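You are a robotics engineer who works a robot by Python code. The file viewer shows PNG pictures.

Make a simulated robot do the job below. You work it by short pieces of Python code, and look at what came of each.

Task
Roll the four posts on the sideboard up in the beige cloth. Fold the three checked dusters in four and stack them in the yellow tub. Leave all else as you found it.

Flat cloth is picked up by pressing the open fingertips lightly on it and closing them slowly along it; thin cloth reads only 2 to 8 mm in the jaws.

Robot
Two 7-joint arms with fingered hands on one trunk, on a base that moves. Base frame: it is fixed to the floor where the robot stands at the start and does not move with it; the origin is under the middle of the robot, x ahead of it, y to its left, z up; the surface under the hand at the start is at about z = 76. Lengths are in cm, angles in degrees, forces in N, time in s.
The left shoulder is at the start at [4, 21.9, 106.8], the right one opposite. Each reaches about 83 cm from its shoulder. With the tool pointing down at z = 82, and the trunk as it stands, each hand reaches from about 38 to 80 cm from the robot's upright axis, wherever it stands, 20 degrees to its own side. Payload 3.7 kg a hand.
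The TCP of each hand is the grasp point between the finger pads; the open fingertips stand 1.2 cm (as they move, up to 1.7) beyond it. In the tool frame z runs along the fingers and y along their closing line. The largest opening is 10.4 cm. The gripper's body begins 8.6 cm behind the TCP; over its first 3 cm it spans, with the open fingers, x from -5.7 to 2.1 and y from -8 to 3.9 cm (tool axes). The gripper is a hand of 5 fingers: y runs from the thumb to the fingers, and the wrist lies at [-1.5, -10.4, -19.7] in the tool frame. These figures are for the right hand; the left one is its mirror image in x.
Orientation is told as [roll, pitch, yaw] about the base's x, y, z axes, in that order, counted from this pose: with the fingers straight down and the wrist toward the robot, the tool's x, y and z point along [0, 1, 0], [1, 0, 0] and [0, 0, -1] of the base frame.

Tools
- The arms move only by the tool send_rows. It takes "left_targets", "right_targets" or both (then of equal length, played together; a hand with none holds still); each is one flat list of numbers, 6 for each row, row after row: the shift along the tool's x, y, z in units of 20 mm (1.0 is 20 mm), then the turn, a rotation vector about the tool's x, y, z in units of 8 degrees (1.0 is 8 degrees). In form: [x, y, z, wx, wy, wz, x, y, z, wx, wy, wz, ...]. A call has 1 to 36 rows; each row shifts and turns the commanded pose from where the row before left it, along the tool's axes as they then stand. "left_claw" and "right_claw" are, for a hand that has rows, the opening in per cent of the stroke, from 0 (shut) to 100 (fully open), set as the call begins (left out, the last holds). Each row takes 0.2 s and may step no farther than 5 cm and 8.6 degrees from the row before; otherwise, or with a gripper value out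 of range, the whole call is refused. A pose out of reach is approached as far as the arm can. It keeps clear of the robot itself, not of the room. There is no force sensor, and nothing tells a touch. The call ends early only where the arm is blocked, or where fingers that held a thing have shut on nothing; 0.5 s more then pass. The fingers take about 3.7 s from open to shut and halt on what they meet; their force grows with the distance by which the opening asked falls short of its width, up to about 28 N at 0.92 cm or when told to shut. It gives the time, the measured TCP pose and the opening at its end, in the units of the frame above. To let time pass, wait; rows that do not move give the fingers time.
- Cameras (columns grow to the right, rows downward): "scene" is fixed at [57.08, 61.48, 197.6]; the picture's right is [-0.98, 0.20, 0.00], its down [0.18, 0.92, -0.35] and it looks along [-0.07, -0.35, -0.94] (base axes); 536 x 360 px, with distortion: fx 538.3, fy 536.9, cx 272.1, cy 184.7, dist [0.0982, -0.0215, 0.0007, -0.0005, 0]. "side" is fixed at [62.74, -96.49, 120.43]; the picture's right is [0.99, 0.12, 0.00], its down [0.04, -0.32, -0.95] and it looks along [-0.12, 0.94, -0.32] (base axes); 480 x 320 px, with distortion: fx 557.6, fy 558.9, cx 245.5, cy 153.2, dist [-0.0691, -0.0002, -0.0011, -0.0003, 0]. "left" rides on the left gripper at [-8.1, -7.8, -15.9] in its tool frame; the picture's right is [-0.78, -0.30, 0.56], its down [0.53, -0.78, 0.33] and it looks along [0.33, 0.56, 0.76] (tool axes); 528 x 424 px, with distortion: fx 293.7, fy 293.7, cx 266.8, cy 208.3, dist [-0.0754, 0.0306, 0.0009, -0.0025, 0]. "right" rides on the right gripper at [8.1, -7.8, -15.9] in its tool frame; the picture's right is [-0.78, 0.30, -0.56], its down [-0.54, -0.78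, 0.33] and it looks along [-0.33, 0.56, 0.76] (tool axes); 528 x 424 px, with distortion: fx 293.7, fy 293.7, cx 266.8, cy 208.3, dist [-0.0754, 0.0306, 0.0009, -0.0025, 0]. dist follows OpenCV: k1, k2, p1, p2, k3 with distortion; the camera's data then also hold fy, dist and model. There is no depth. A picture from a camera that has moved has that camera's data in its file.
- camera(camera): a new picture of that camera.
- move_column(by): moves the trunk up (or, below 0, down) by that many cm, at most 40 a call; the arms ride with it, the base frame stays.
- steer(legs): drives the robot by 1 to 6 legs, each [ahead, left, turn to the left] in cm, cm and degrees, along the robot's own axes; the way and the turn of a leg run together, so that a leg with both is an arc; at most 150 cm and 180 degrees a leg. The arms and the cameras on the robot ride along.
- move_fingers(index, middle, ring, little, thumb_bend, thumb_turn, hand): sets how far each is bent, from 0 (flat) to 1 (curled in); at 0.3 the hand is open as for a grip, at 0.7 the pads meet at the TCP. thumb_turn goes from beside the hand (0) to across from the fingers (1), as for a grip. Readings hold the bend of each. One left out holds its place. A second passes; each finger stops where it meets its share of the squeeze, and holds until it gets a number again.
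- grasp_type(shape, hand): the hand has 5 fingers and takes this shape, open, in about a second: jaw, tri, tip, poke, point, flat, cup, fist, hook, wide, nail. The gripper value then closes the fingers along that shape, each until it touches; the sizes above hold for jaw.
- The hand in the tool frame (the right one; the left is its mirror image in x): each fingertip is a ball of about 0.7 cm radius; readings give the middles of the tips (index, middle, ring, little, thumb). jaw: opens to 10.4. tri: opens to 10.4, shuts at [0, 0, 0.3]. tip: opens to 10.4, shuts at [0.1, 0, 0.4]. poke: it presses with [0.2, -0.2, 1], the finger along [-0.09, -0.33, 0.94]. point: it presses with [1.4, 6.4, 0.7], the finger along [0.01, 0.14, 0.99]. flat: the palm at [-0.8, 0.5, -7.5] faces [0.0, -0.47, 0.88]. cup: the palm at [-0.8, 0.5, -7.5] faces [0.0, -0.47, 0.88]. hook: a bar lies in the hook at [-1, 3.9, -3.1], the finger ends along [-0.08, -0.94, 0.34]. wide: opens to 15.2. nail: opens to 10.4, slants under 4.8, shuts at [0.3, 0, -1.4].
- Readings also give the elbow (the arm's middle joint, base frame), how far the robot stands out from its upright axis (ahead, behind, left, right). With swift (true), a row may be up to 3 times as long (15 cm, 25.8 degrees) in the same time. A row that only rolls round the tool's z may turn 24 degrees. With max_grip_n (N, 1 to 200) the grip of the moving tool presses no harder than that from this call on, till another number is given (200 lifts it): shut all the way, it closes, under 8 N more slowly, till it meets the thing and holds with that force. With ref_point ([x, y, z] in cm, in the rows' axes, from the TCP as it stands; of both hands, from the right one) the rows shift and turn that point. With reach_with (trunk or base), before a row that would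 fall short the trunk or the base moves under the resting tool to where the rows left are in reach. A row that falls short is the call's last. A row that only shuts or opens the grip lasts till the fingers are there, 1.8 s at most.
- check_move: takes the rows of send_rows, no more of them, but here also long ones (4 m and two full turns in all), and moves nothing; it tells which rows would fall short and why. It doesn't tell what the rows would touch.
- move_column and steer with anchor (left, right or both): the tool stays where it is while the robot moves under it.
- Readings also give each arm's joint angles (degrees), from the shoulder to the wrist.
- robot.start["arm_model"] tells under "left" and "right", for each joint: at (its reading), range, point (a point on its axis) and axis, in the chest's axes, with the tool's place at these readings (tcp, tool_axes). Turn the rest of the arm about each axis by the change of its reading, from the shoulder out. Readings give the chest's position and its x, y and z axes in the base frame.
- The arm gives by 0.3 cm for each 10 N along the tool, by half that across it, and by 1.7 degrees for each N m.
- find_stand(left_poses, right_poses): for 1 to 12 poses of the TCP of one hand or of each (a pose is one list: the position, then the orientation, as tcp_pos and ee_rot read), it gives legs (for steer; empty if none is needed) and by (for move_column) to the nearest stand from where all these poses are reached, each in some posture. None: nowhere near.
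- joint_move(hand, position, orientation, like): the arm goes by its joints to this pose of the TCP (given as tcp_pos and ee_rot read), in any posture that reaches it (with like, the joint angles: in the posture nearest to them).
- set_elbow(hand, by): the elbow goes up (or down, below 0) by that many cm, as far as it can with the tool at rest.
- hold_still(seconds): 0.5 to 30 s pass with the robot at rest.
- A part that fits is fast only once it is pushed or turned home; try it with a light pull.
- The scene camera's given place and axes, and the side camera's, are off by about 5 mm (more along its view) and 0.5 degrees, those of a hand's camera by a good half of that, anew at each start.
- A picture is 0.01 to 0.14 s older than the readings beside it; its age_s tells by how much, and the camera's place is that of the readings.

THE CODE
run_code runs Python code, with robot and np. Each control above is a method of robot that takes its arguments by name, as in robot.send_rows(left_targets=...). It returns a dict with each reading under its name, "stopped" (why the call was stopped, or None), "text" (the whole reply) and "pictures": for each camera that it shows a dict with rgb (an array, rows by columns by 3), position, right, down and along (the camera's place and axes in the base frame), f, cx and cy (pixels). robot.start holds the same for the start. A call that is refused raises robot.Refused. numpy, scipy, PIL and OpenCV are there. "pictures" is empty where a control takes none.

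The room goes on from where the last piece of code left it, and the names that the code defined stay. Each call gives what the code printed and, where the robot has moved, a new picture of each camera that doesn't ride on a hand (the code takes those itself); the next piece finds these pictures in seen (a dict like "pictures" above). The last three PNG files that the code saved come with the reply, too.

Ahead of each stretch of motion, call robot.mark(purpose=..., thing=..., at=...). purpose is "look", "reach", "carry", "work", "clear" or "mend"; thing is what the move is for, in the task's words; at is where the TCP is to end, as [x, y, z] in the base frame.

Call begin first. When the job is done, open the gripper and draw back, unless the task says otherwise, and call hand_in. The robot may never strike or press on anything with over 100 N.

Request:
begin()

```text
The code runs in /workdir/runs/start0.
time_s: 0.0
left_tcp_pos: [43.85, 34.79, 99.85]
left_ee_rot: [0.1, -0.3, 0.1]
left_finger_gap: 10.37
left_shape: jaw
left_bend: [0.3, 0.3, 0.3, 0.3, 0.3, 0.97]
left_fingertips: [[-0.58, 5.81, 0.33], [1.08, 5.88, 0.4], [2.85, 5.96, -0.03], [4.27, 5.67, -1.88], [0.04, -5.91, 0.18]]
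left_joint angles: [54.8, 65.4, -18.1, 118.1, 69.3, -101.6, 33.6]
left_elbow: [16.3, 50.52, 100.39]
right_tcp_pos: [59.29, -10.34, 96.81]
right_ee_rot: [-0.5, 0.2, -0.3]
right_finger_gap: 10.37
right_shape: jaw
right_bend: [0.3, 0.3, 0.3, 0.3, 0.3, 0.97]
right_fingertips: [[0.54, 5.78, 0.28], [-1.11, 5.99, 0.43], [-2.8, 5.93, 0.06], [-4.26, 5.65, -1.9], [0.03, -5.88, 0.24]]
right_joint angles: [85.5, 25.7, -64.6, 87.4, -127.0, 92.5, -127.5]
right_elbow: [33.31, -34.01, 105.31]
trunk travel left (down, up): [-30.5, 16.7]
robot x, y, heading: [-0.26, -0.07, 0.1]
stands out: [67.0, 40.0, 58.0, 41.0]
chest position: [0.2, 0.13, 106.7]
chest axes: [[1.0, 0.0, -0.0018], [0.0, 1.0, -0.0012], [0.0018, 0.0012, 1.0]]
at 0 s; pictures: scene, side
```

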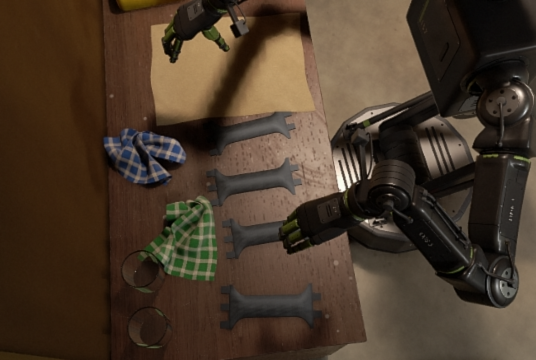

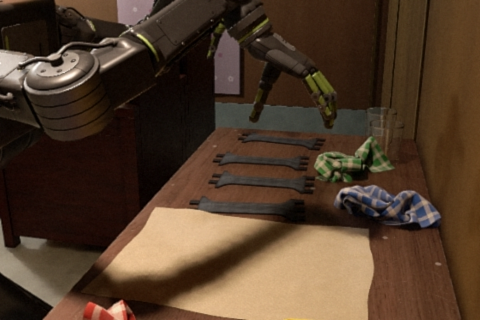

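```python
import numpy as np, cv2, pickle
from PIL import Image
st=robot.start
print(st.keys())
for k,v in st['pictures'].items(): print(k,{a:b for a,b in v.items() if a!='rgb'})
print(st['arm_model'])
def save(p,name,s=3):
    im=Image.fromarray(p['rgb']); im=im.resize((int(im.width*s),int(im.height*s)),Image.LANCZOS); im.save(name)
save(st['pictures']['scene'],'scene0.png')
L=robot.camera(camera='left'); R=robot.camera(camera='right')
print(L['text'])
save(L['pictures']['left'],'l0.png',2); save(R['pictures']['right'],'r0.png',2)
```

```text
dict_keys(['stopped', 'text', 'time_s', 'left_tcp_pos', 'left_ee_rot', 'left_finger_gap', 'left_shape', 'left_bend', 'left_fingertips', 'left_joint angles', 'left_elbow', 'right_tcp_pos', 'right_ee_rot', 'right_finger_gap', 'right_shape', 'right_bend', 'right_fingertips', 'right_joint angles', 'right_elbow', 'trunk travel left (down, up)', 'robot x, y, heading', 'stands out', 'chest position', 'chest axes', 'pictures', 'arm_model'])
scene {'position': array([ 57.08,  61.48, 197.6 ]), 'right': array([-0.9805,  0.1967,  0.    ]), 'down': array([ 0.1839,  0.9168, -0.3544]), 'along': array([-0.0697, -0.3475, -0.9351]), 'f': 538.3, 'cx': 272.1, 'cy': 184.7, 'fy': 536.9, 'dist': array([ 0.0982, -0.0215,  0.0007, -0.0005,  0.    ]), 'model': 'radial', 'age_s': 0.022}
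right {'position': array([ 51.53,  -1.98, 112.67]), 'right': array([ 0.2941, -0.7726,  0.5626]), 'down': array([-0.7809, -0.5337, -0.3247]), 'along': array([ 0.5511, -0.3439, -0.7603]), 'f': 293.7, 'cx': 266.8, 'cy': 208.3, 'fy': 293.7, 'dist': array([-0.0754,  0.0306,  0.0009, -0.0025,  0.    ]), 'model': 'radial', 'age_s': 0.046}
left {'position': array([ 35.91,  26.59, 115.74]), 'right': array([-0.2923, -0.7758, -0.5593]), 'down': array([-0.7761,  0.5341, -0.3352]), 'along': array([ 0.5588,  0.3361, -0.7582]), 'f': 293.7, 'cx': 266.8, 'cy': 208.3, 'fy': 293.7, 'dist': array([-0.0754,  0.0306,  0.0009, -0.0025,  0.    ]), 'model': 'radial', 'age_s': 0.021}
side {'position': array([ 62.74, -96.49, 120.43]), 'right': array([0.9922, 0.1247, 0.    ]), 'down': array([ 0.0402, -0.32  , -0.9466]), 'along': array([-0.118 ,  0.9392, -0.3225]), 'f': 557.6, 'cx': 245.5, 'cy': 153.2, 'fy': 558.9, 'dist': array([-0.0691, -0.0002, -0.0011, -0.0003,  0.    ]), 'model': 'radial', 'age_s': 0.028}
{'left': {'at': [54.76, 65.41, -18.11, 118.13, 69.32, -101.64, 33.61], 'range': [[-66.0, 170.0], [-23.0, 147.0], [-147.0, 147.0], [2.0, 144.0], [-164.0, 164.0], [-115.0, 115.0], [-172.0, 172.0]], 'point': [[3.8, 14.94, 0.08], [3.8, 21.79, 0.09], [7.04, 30.44, -2.18], [16.16, 50.38, -6.24], [22.42, 46.77, 0.05], [32.88, 35.95, 13.08], [36.23, 35.97, 8.71]], 'axis': [[0.0, -1.0, -0.0012], [0.5755, -0.001, 0.8178], [-0.3403, -0.9096, 0.2384], [0.528, -0.3946, -0.752], [-0.5257, 0.5435, -0.6543], [-0.4375, -0.8325, -0.34], [-0.6084, -0.0044, 0.7936]], 'slides': [False, False, False, False, False, False, False], 'tcp': [43.49, 34.55, -6.57], 'tool_axes': [[-0.0021, 1.0, 0.0039], [1.0, 0.0021, 0.0083], [0.0083, 0.0039, -1.0]]}, 'right': {'at': [85.55, 25.69, -64.55, 87.43, -127.04, 92.55, -127.51],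 'range': [[-66.0, 170.0], [-23.0, 147.0], [-147.0, 147.0], [2.0, 144.0], [-164.0, 164.0], [-115.0, 115.0], [-172.0, 172.0]], 'point': [[3.8, -15.19, 0.05], [3.8, -22.04, 0.04], [12.36, -26.16, -0.62], [33.15, -34.16, -1.34], [39.25, -27.67, 2.2], [48.46, -11.88, 10.08], [51.77, -11.93, 5.69]], 'axis': [[0.0, -1.0, -0.0012], [-0.0758, 0.0012, -0.9971], [0.8986, -0.4334, -0.0688], [-0.1173, -0.3883, 0.914], [0.4627, 0.793, 0.3963], [-0.6307, 0.6086, -0.4814], [0.6018, -0.0081, -0.7986]], 'slides': [False, False, False, False, False, False, False], 'tcp': [58.91, -10.56, -9.65], 'tool_axes': [[0.0047, 1.0, -0.0067], [1.0, -0.0047, 0.0], [-0.0001, -0.0067, -1.0]]}}
taken
at 0 s; pictures: scene0.png, l0.png, r0.png
```

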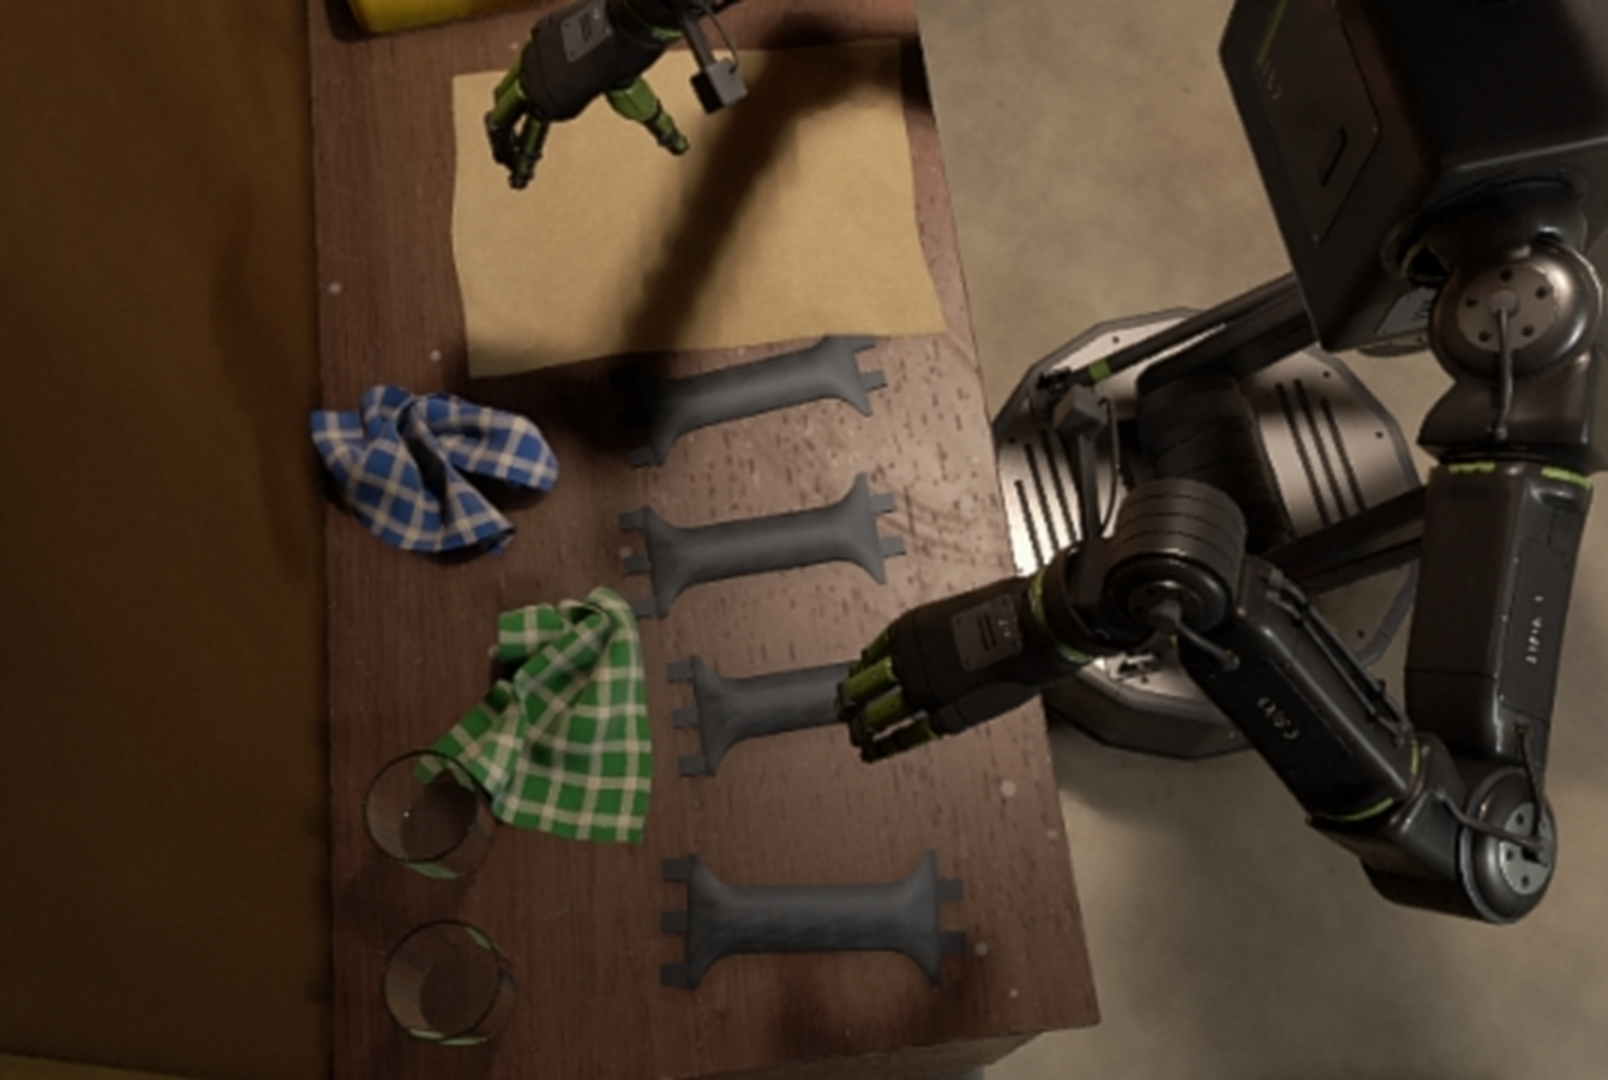

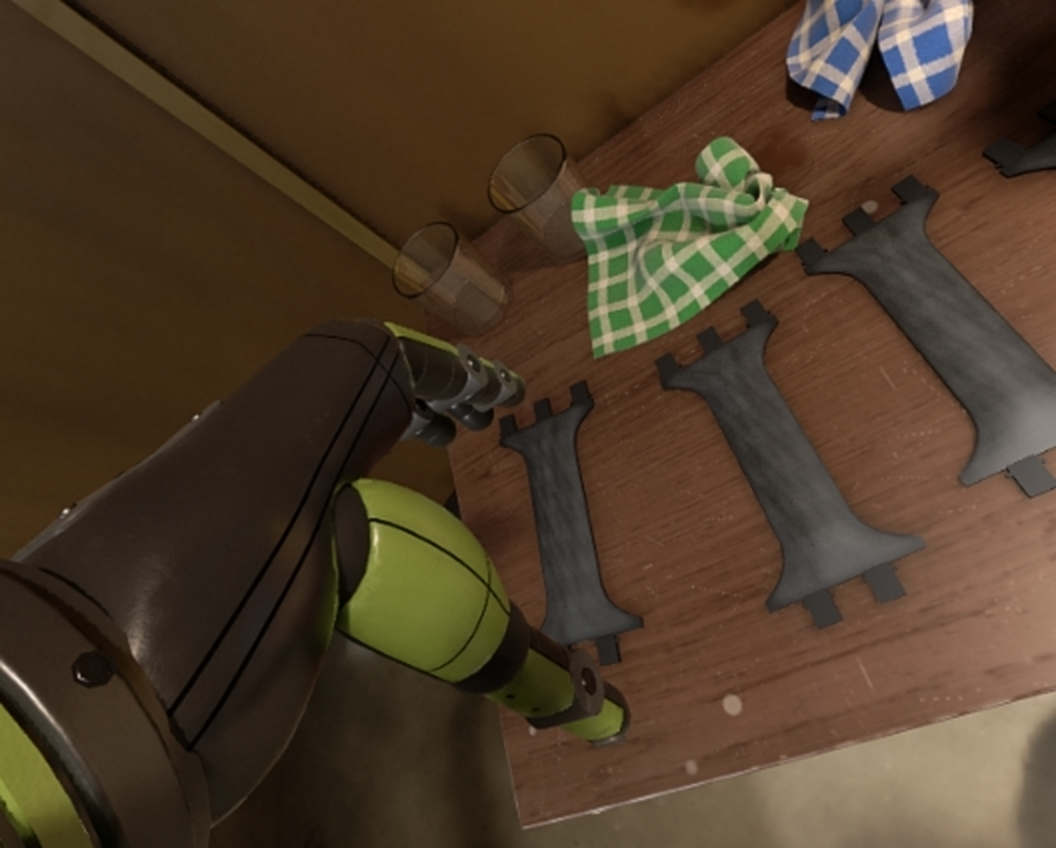

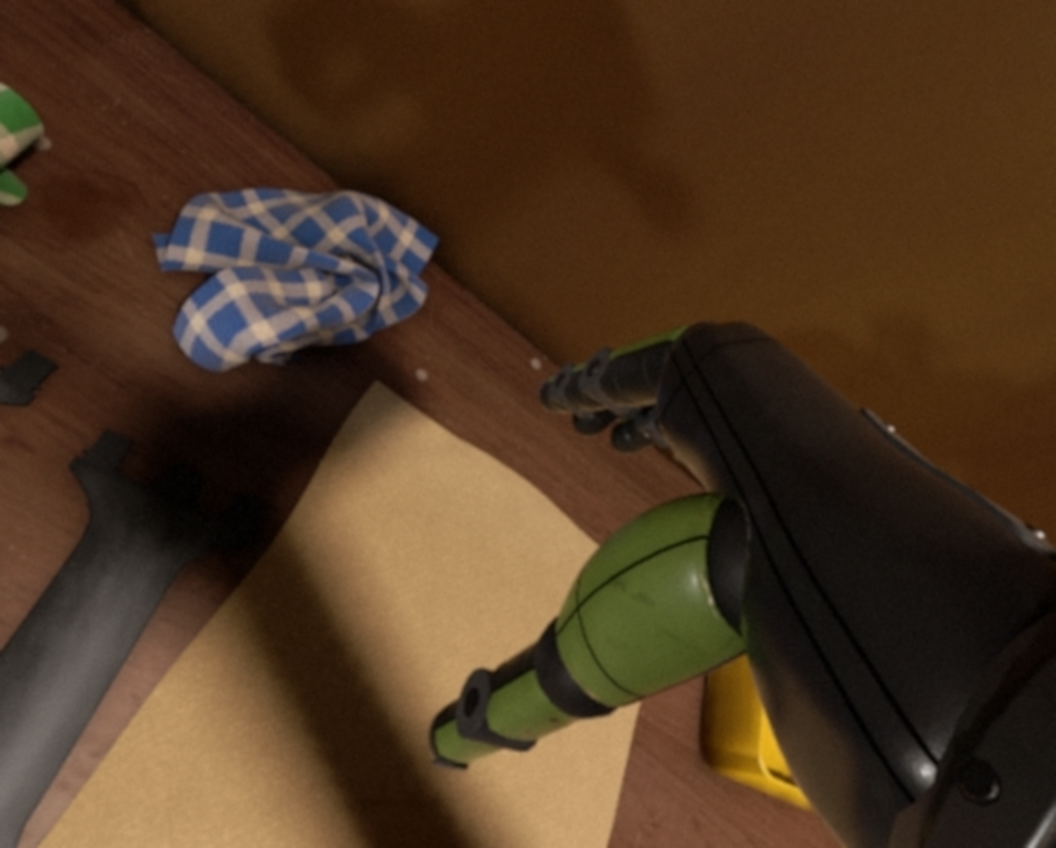

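```python
from PIL import ImageDraw
def Kd(p):
    return np.array([[p['f'],0,p['cx']],[0,p.get('fy',p['f']),p['cy']],[0,0,1.]]), np.array(p.get('dist',np.zeros(5)),float)
def Rm(p): return np.array([p['right'],p['down'],p['along']],float)
def proj(p,X):
    X=np.asarray(X,float); sh=X.shape[:-1]
    c=(X.reshape(-1,3)-p['position'])@Rm(p).T
    K,d=Kd(p); z=np.where(c[:,2]>1e-3,c[:,2],np.nan)
    x=c[:,0]/z;y=c[:,1]/z;r2=x*x+y*y
    rad=1+d[0]*r2+d[1]*r2**2+d[4]*r2**3
    xd=x*rad+2*d[2]*x*y+d[3]*(r2+2*x*x); yd=y*rad+d[2]*(r2+2*y*y)+2*d[3]*x*y
    u=K[0,0]*xd+K[0,2]; v=K[1,1]*yd+K[1,2]
    bad=~(r2<2.2); u[bad]=-1e4; v[bad]=-1e4
    return np.stack([u,v],-1).reshape(sh+(2,))
def ray(p,uv):
    K,d=Kd(p)
    n=cv2.undistortPointsIter(np.array(uv,float).reshape(-1,1,2),K,d,None,None,(3,50,1e-9)).reshape(-1,2)
    r=np.c_[n,np.ones(len(n))]@Rm(p)
    return r/np.linalg.norm(r,axis=1,keepdims=True)
def onz(p,uv,z=76):
    r=ray(p,uv); t=(z-p['position'][2])/r[:,2]
    return (p['position']+r*t[:,None]).squeeze()
def tri(*obs):
    A=np.zeros((3,3));b=np.zeros(3);rs=[]
    for p,uv in obs:
        r=ray(p,uv)[0];M=np.eye(3)-np.outer(r,r);A+=M;b+=M@p['position'];rs.append((M,p['position']))
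    X=np.linalg.solve(A,b)
    return X.round(2),[round(float(np.linalg.norm(M@(X-o))),2) for M,o in rs]
def top(p,name=None,xr=(20,95),yr=(-75,65),z=76,s=10,grid=10,gain=1.0,marks=None):
    # picture: up = +x, left = +y
    xs=np.arange(xr[1],xr[0],-1/s); ys=np.arange(yr[1],yr[0],-1/s)
    X,Y=np.meshgrid(xs,ys,indexing='ij')
    uv=proj(p,np.stack([X,Y,np.full_like(X,z)],-1)).astype(np.float32)
    im=cv2.remap(p['rgb'],uv[...,0],uv[...,1],cv2.INTER_CUBIC)
    if gain!=1: im=(255*(im/255.)**(1/gain)).astype(np.uint8)
    I=Image.fromarray(im); D=ImageDraw.Draw(I,'RGBA')
    if grid:
        for x in range(int(np.ceil(xr[0]/grid))*grid,int(xr[1])+1,grid):
            D.line([(0,(xr[1]-x)*s),(I.width,(xr[1]-x)*s)],fill=(0,255,255,70)); D.text((2,(xr[1]-x)*s),str(x),fill=(255,255,0,255))
        for y in range(int(np.ceil(yr[0]/grid))*grid,int(yr[1])+1,grid):
            D.line([((yr[1]-y)*s,0),((yr[1]-y)*s,I.height)],fill=(0,255,255,70)); D.text(((yr[1]-y)*s+2,2),str(y),fill=(255,255,0,255))
    for m in (marks or []):
        u=(yr[1]-m[1])*s; v=(xr[1]-m[0])*s; D.ellipse([u-4,v-4,u+4,v+4],outline=(255,0,255,255))
    if name: I.save(name)
    return I
def crop(p,name,box,s=4,gain=1.0):
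    im=p['rgb']
    if gain!=1: im=(255*(im/255.)**(1/gain)).astype(np.uint8)
    I=Image.fromarray(im).crop(box); I=I.resize((int(I.width*s),int(I.height*s)),Image.LANCZOS)
    if name: I.save(name)
    return I
P0=st['pictures']
top(P0['scene'],'a.png',gain=1.4)
crop(P0['side'],'b.png',(0,0,480,320),3,1.4)
top(P0['left'],'c.png',xr=(25,90),yr=(-5,65),s=14,gain=1.3)
```

```text
at 0 s; pictures: a.png, b.png, c.png
```

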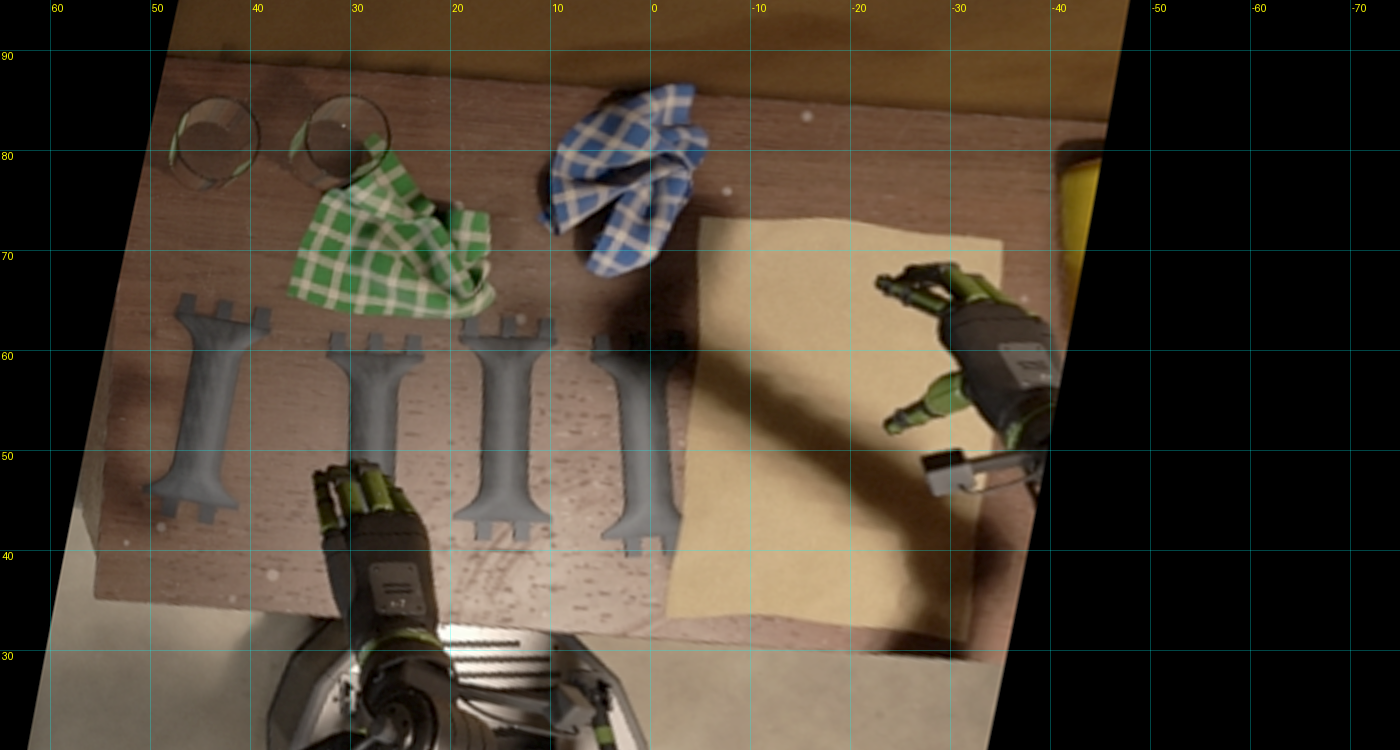

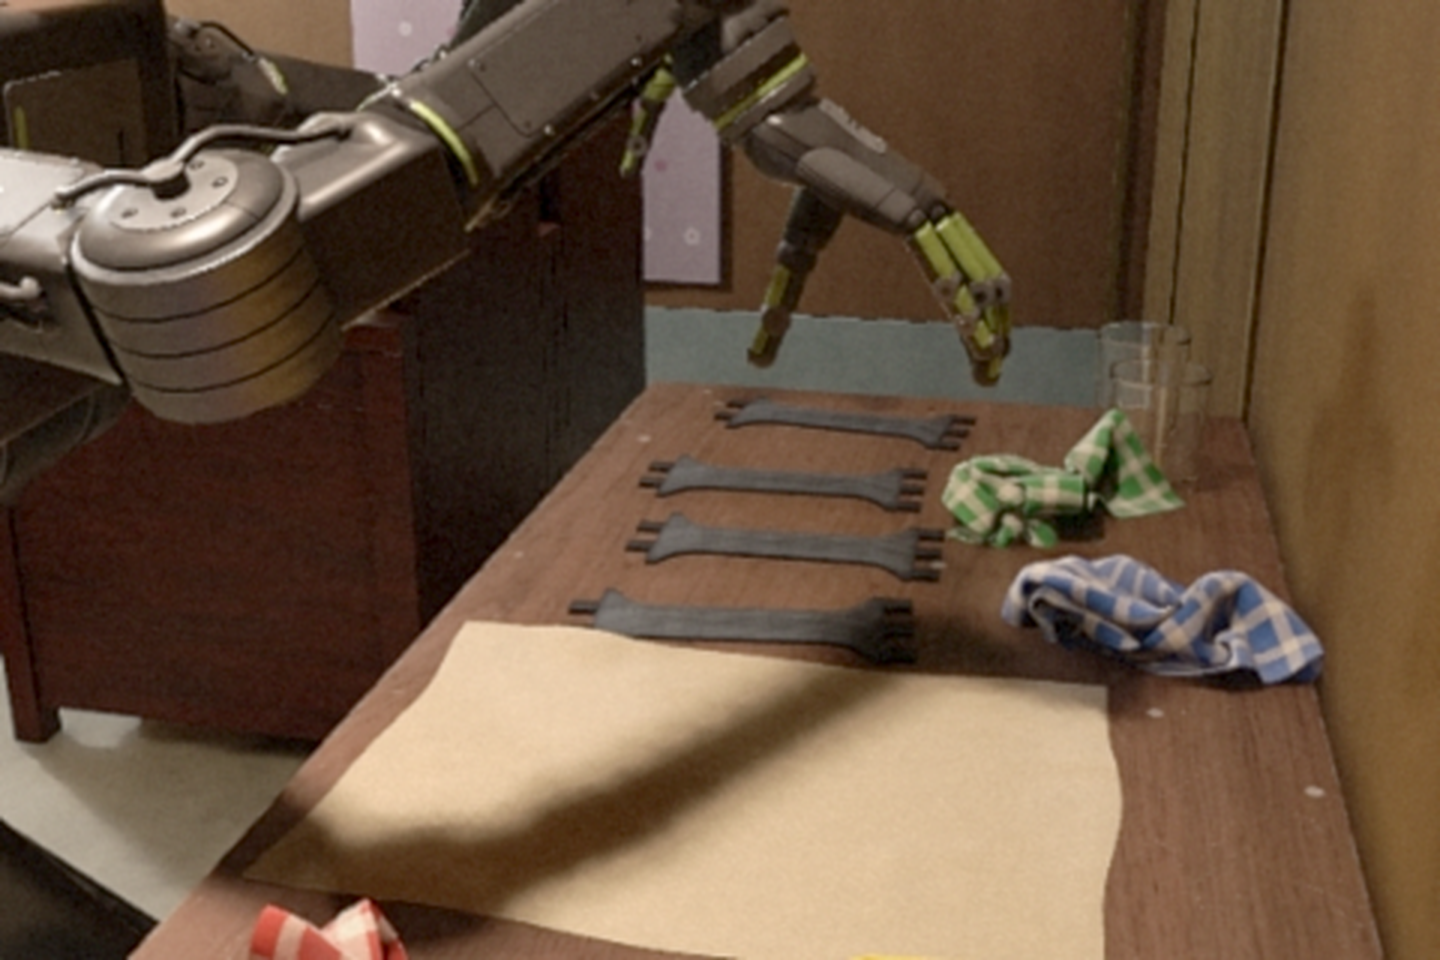

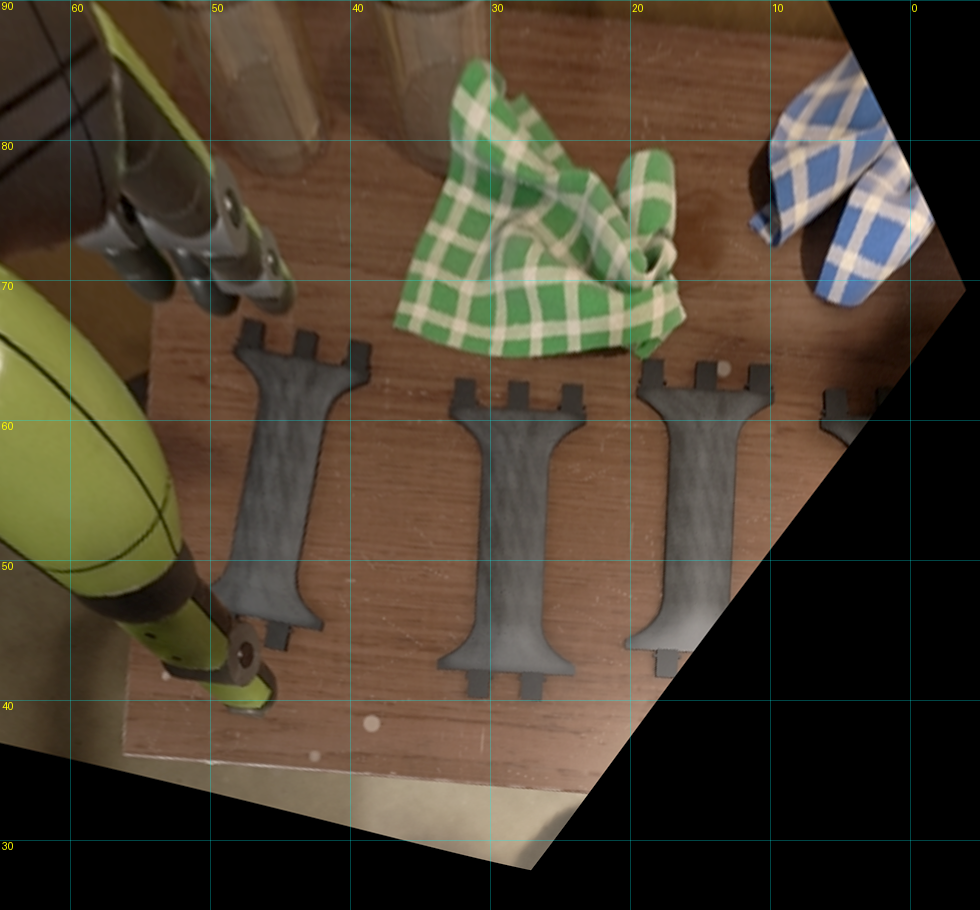

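```python
def avg(cam,n=6):
    ps=[robot.camera(camera=cam)['pictures'][cam] for i in range(n)]
    p=dict(ps[-1]); p['rgb']=np.mean([q['rgb'].astype(float) for q in ps],0).round().astype(np.uint8); return p
A0={c:avg(c) for c in ['scene','side','left','right']}
crop(A0['side'],'a.png',(180,120,340,240),9,1.6)
crop(A0['left'],'b.png',(300,70,528,330),5,1.6)
crop(A0['right'],'c.png',(0,150,220,424),5,1.8)
print(robot.camera(camera='side').keys())
```

```text
dict_keys(['stopped', 'text', 'taken', 'pictures'])
at 0 s; pictures: a.png, b.png, c.png
```

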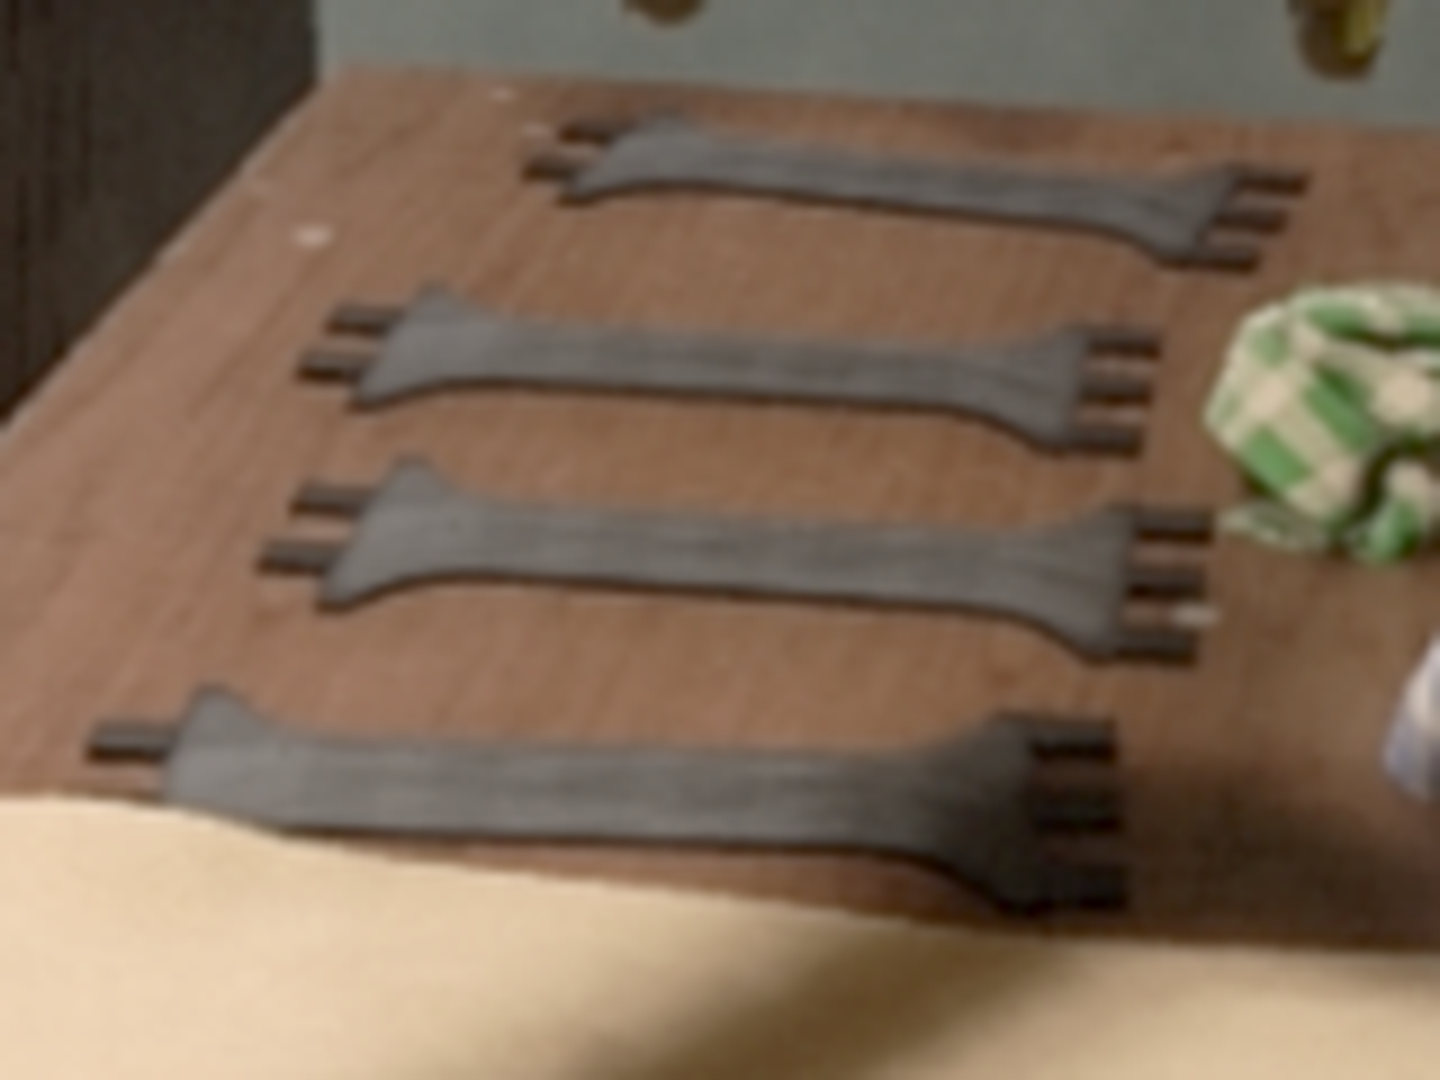

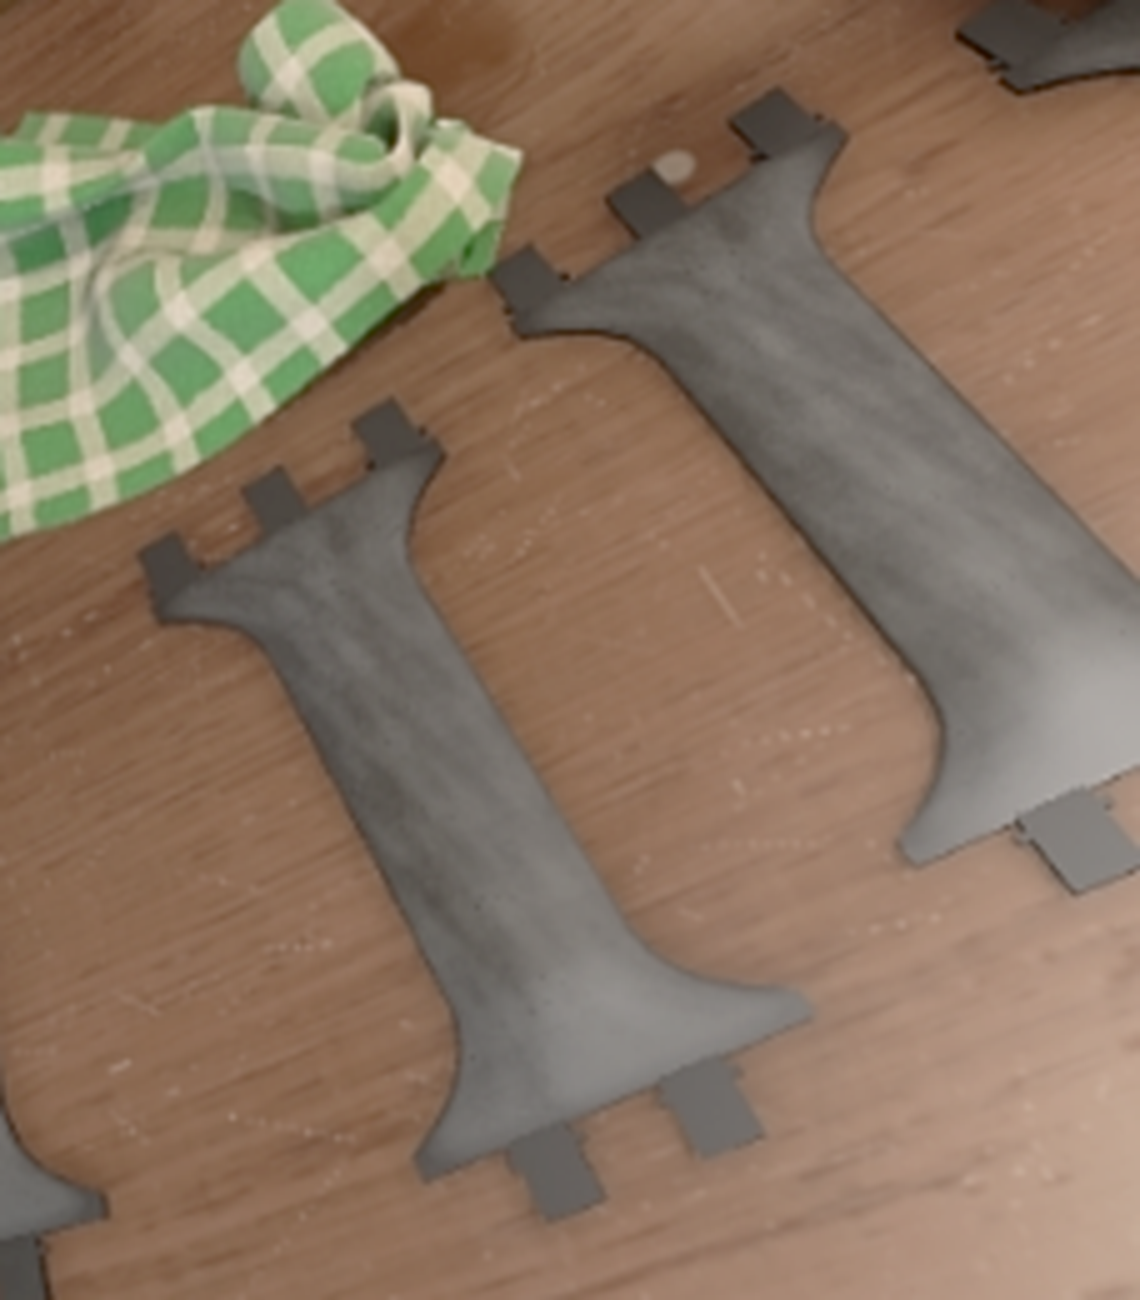

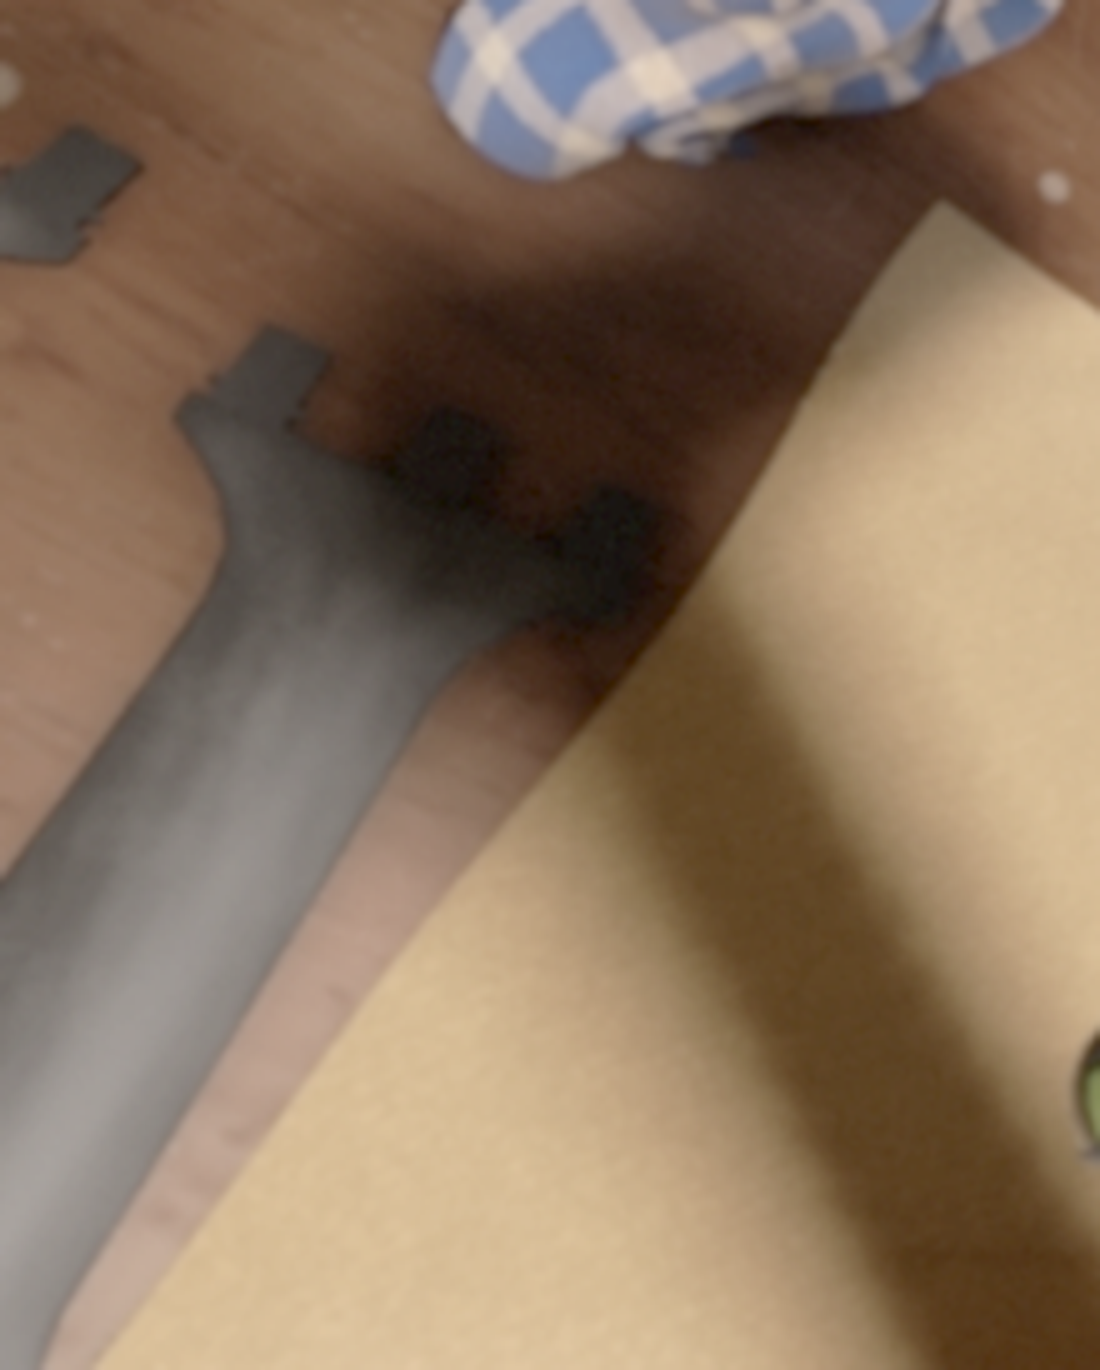

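```python
def blob(p,uv,r=7):
    g=p['rgb'].astype(float)[...,2]
    u,v=int(round(uv[0])),int(round(uv[1]))
    if u<r or v<r or u>=g.shape[1]-r or v>=g.shape[0]-r: return None
    w=g[v-r:v+r+1,u-r:u+r+1]; b=np.median(w); m=w.max()
    if m-b<15: return None
    iv,iu=np.unravel_index(w.argmax(),w.shape)
    n,lab=cv2.connectedComponents((w>b+0.35*(m-b)).astype(np.uint8))
    k=(lab==lab[iv,iu])*(w-b)
    vv,uu=np.mgrid[v-r:v+r+1,u-r:u+r+1]
    return np.array([(k*uu).sum()/k.sum(),(k*vv).sum()/k.sum()]),int((k>0).sum())
spots={'s1':(38,38.2),'s2':(63.4,13.2),'s3':(76,-7.6),'s4':(83.4,-15.6),'s5':(35.6,42.2),'s6':(42.3,48.9),'s7':(41,52.6)}
for k,s in spots.items():
    for c in A0:
        uv=proj(A0[c],[s[0],s[1],76]); b=blob(A0[c],uv,7 if c in('left','right') else 5)
        print(k,c,uv.round(1),None if b is None else (b[0].round(2),b[1],onz(A0[c],b[0]).round(2)))
top(A0['scene'],'a.png',xr=(28,90),yr=(-45,58),s=14,gain=1.5)
top(A0['right'],'b.png',xr=(28,90),yr=(-65,25),s=14,gain=1.5)
top(A0['side'],'c.png',xr=(28,90),yr=(-50,58),s=14,gain=1.5)
```

```text
s1 scene [334.1 264.5] (array([335.72, 262.18]), 24, array([37.5 , 37.74, 76.  ]))
s1 side [215.4 145.3] (array([214.37, 145.58]), 8, array([37.78, 37.92, 76.  ]))
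s1 left [369.  353.9] (array([365.86, 352.09]), 74, array([38.33, 38.47, 76.  ]))
s1 right [-10000. -10000.] None
s2 scene [207.  184.7] (array([208.07, 183.61]), 15, array([63.11, 12.97, 76.  ]))
s2 side [313.5 186.4] (array([312.29, 187.69]), 9, array([63.15, 12.47, 76.  ]))
s2 left [436.6 103.4] (array([434.46, 102.89]), 42, array([63.69, 13.35, 76.  ]))
s2 right [-12.6 155.8] None
s3 scene [144.4 118.3] (array([144.64, 117.91]), 9, array([75.92, -7.7 , 76.  ]))
s3 side [385.  234.8] (array([384.84, 237.14]), 14, array([75.87, -8.51, 76.  ]))
s3 left [517.7 -36.7] None
s3 right [205.3 179.9] (array([210.1 , 185.89]), 18, array([75.59, -8.65, 76.  ]))
s4 scene [111.3  95.8] (array([111.33,  95.57]), 13, array([ 83.38, -15.65,  76.  ]))
s4 side [437.3 260. ] (array([437.58, 263.43]), 18, array([ 83.23, -16.7 ,  76.  ]))
s4 left [ 540.8 -100.2] None
s4 right [262.5 174.9] (array([267.24, 180.78]), 17, array([ 82.96, -16.82,  76.  ]))
s5 scene [348.7 279.8] (array([350.24, 277.72]), 9, array([35.15, 41.82, 76.  ]))
s5 side [209.2 140.3] (array([213.31, 145.  ]), 3, array([37.42, 38.36, 76.  ]))
s5 left [349.1 385.8] (array([348.54, 391.58]), 24, array([35.05, 42.55, 76.  ]))
s5 right [-10000. -10000.] None
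s6 scene [326.8 315.6] (array([326.74, 315.59]), 14, array([42.3 , 48.89, 76.  ]))
s6 side [237.7 133.9] (array([234.54, 129.67]), 7, array([40.86, 52.88, 76.  ]))
s6 left [288.  350.6] (array([293.89, 351.98]), 37, array([41.81, 48.07, 76.  ]))
s6 right [-10000. -10000.] None
s7 scene [336.6 331.7] (array([337.48, 330.52]), 4, array([40.76, 52.4 , 76.  ]))
s7 side [234.9 130. ] (array([235.05, 125.89]), 33, array([40.45, 56.71, 76.  ]))
s7 left [270.4 369. ] (array([265.79, 364.99]), 11, array([41.75, 53.19, 76.  ]))
s7 right [-10000. -10000.] None
at 0 s; pictures: a.png, b.png, c.png
```

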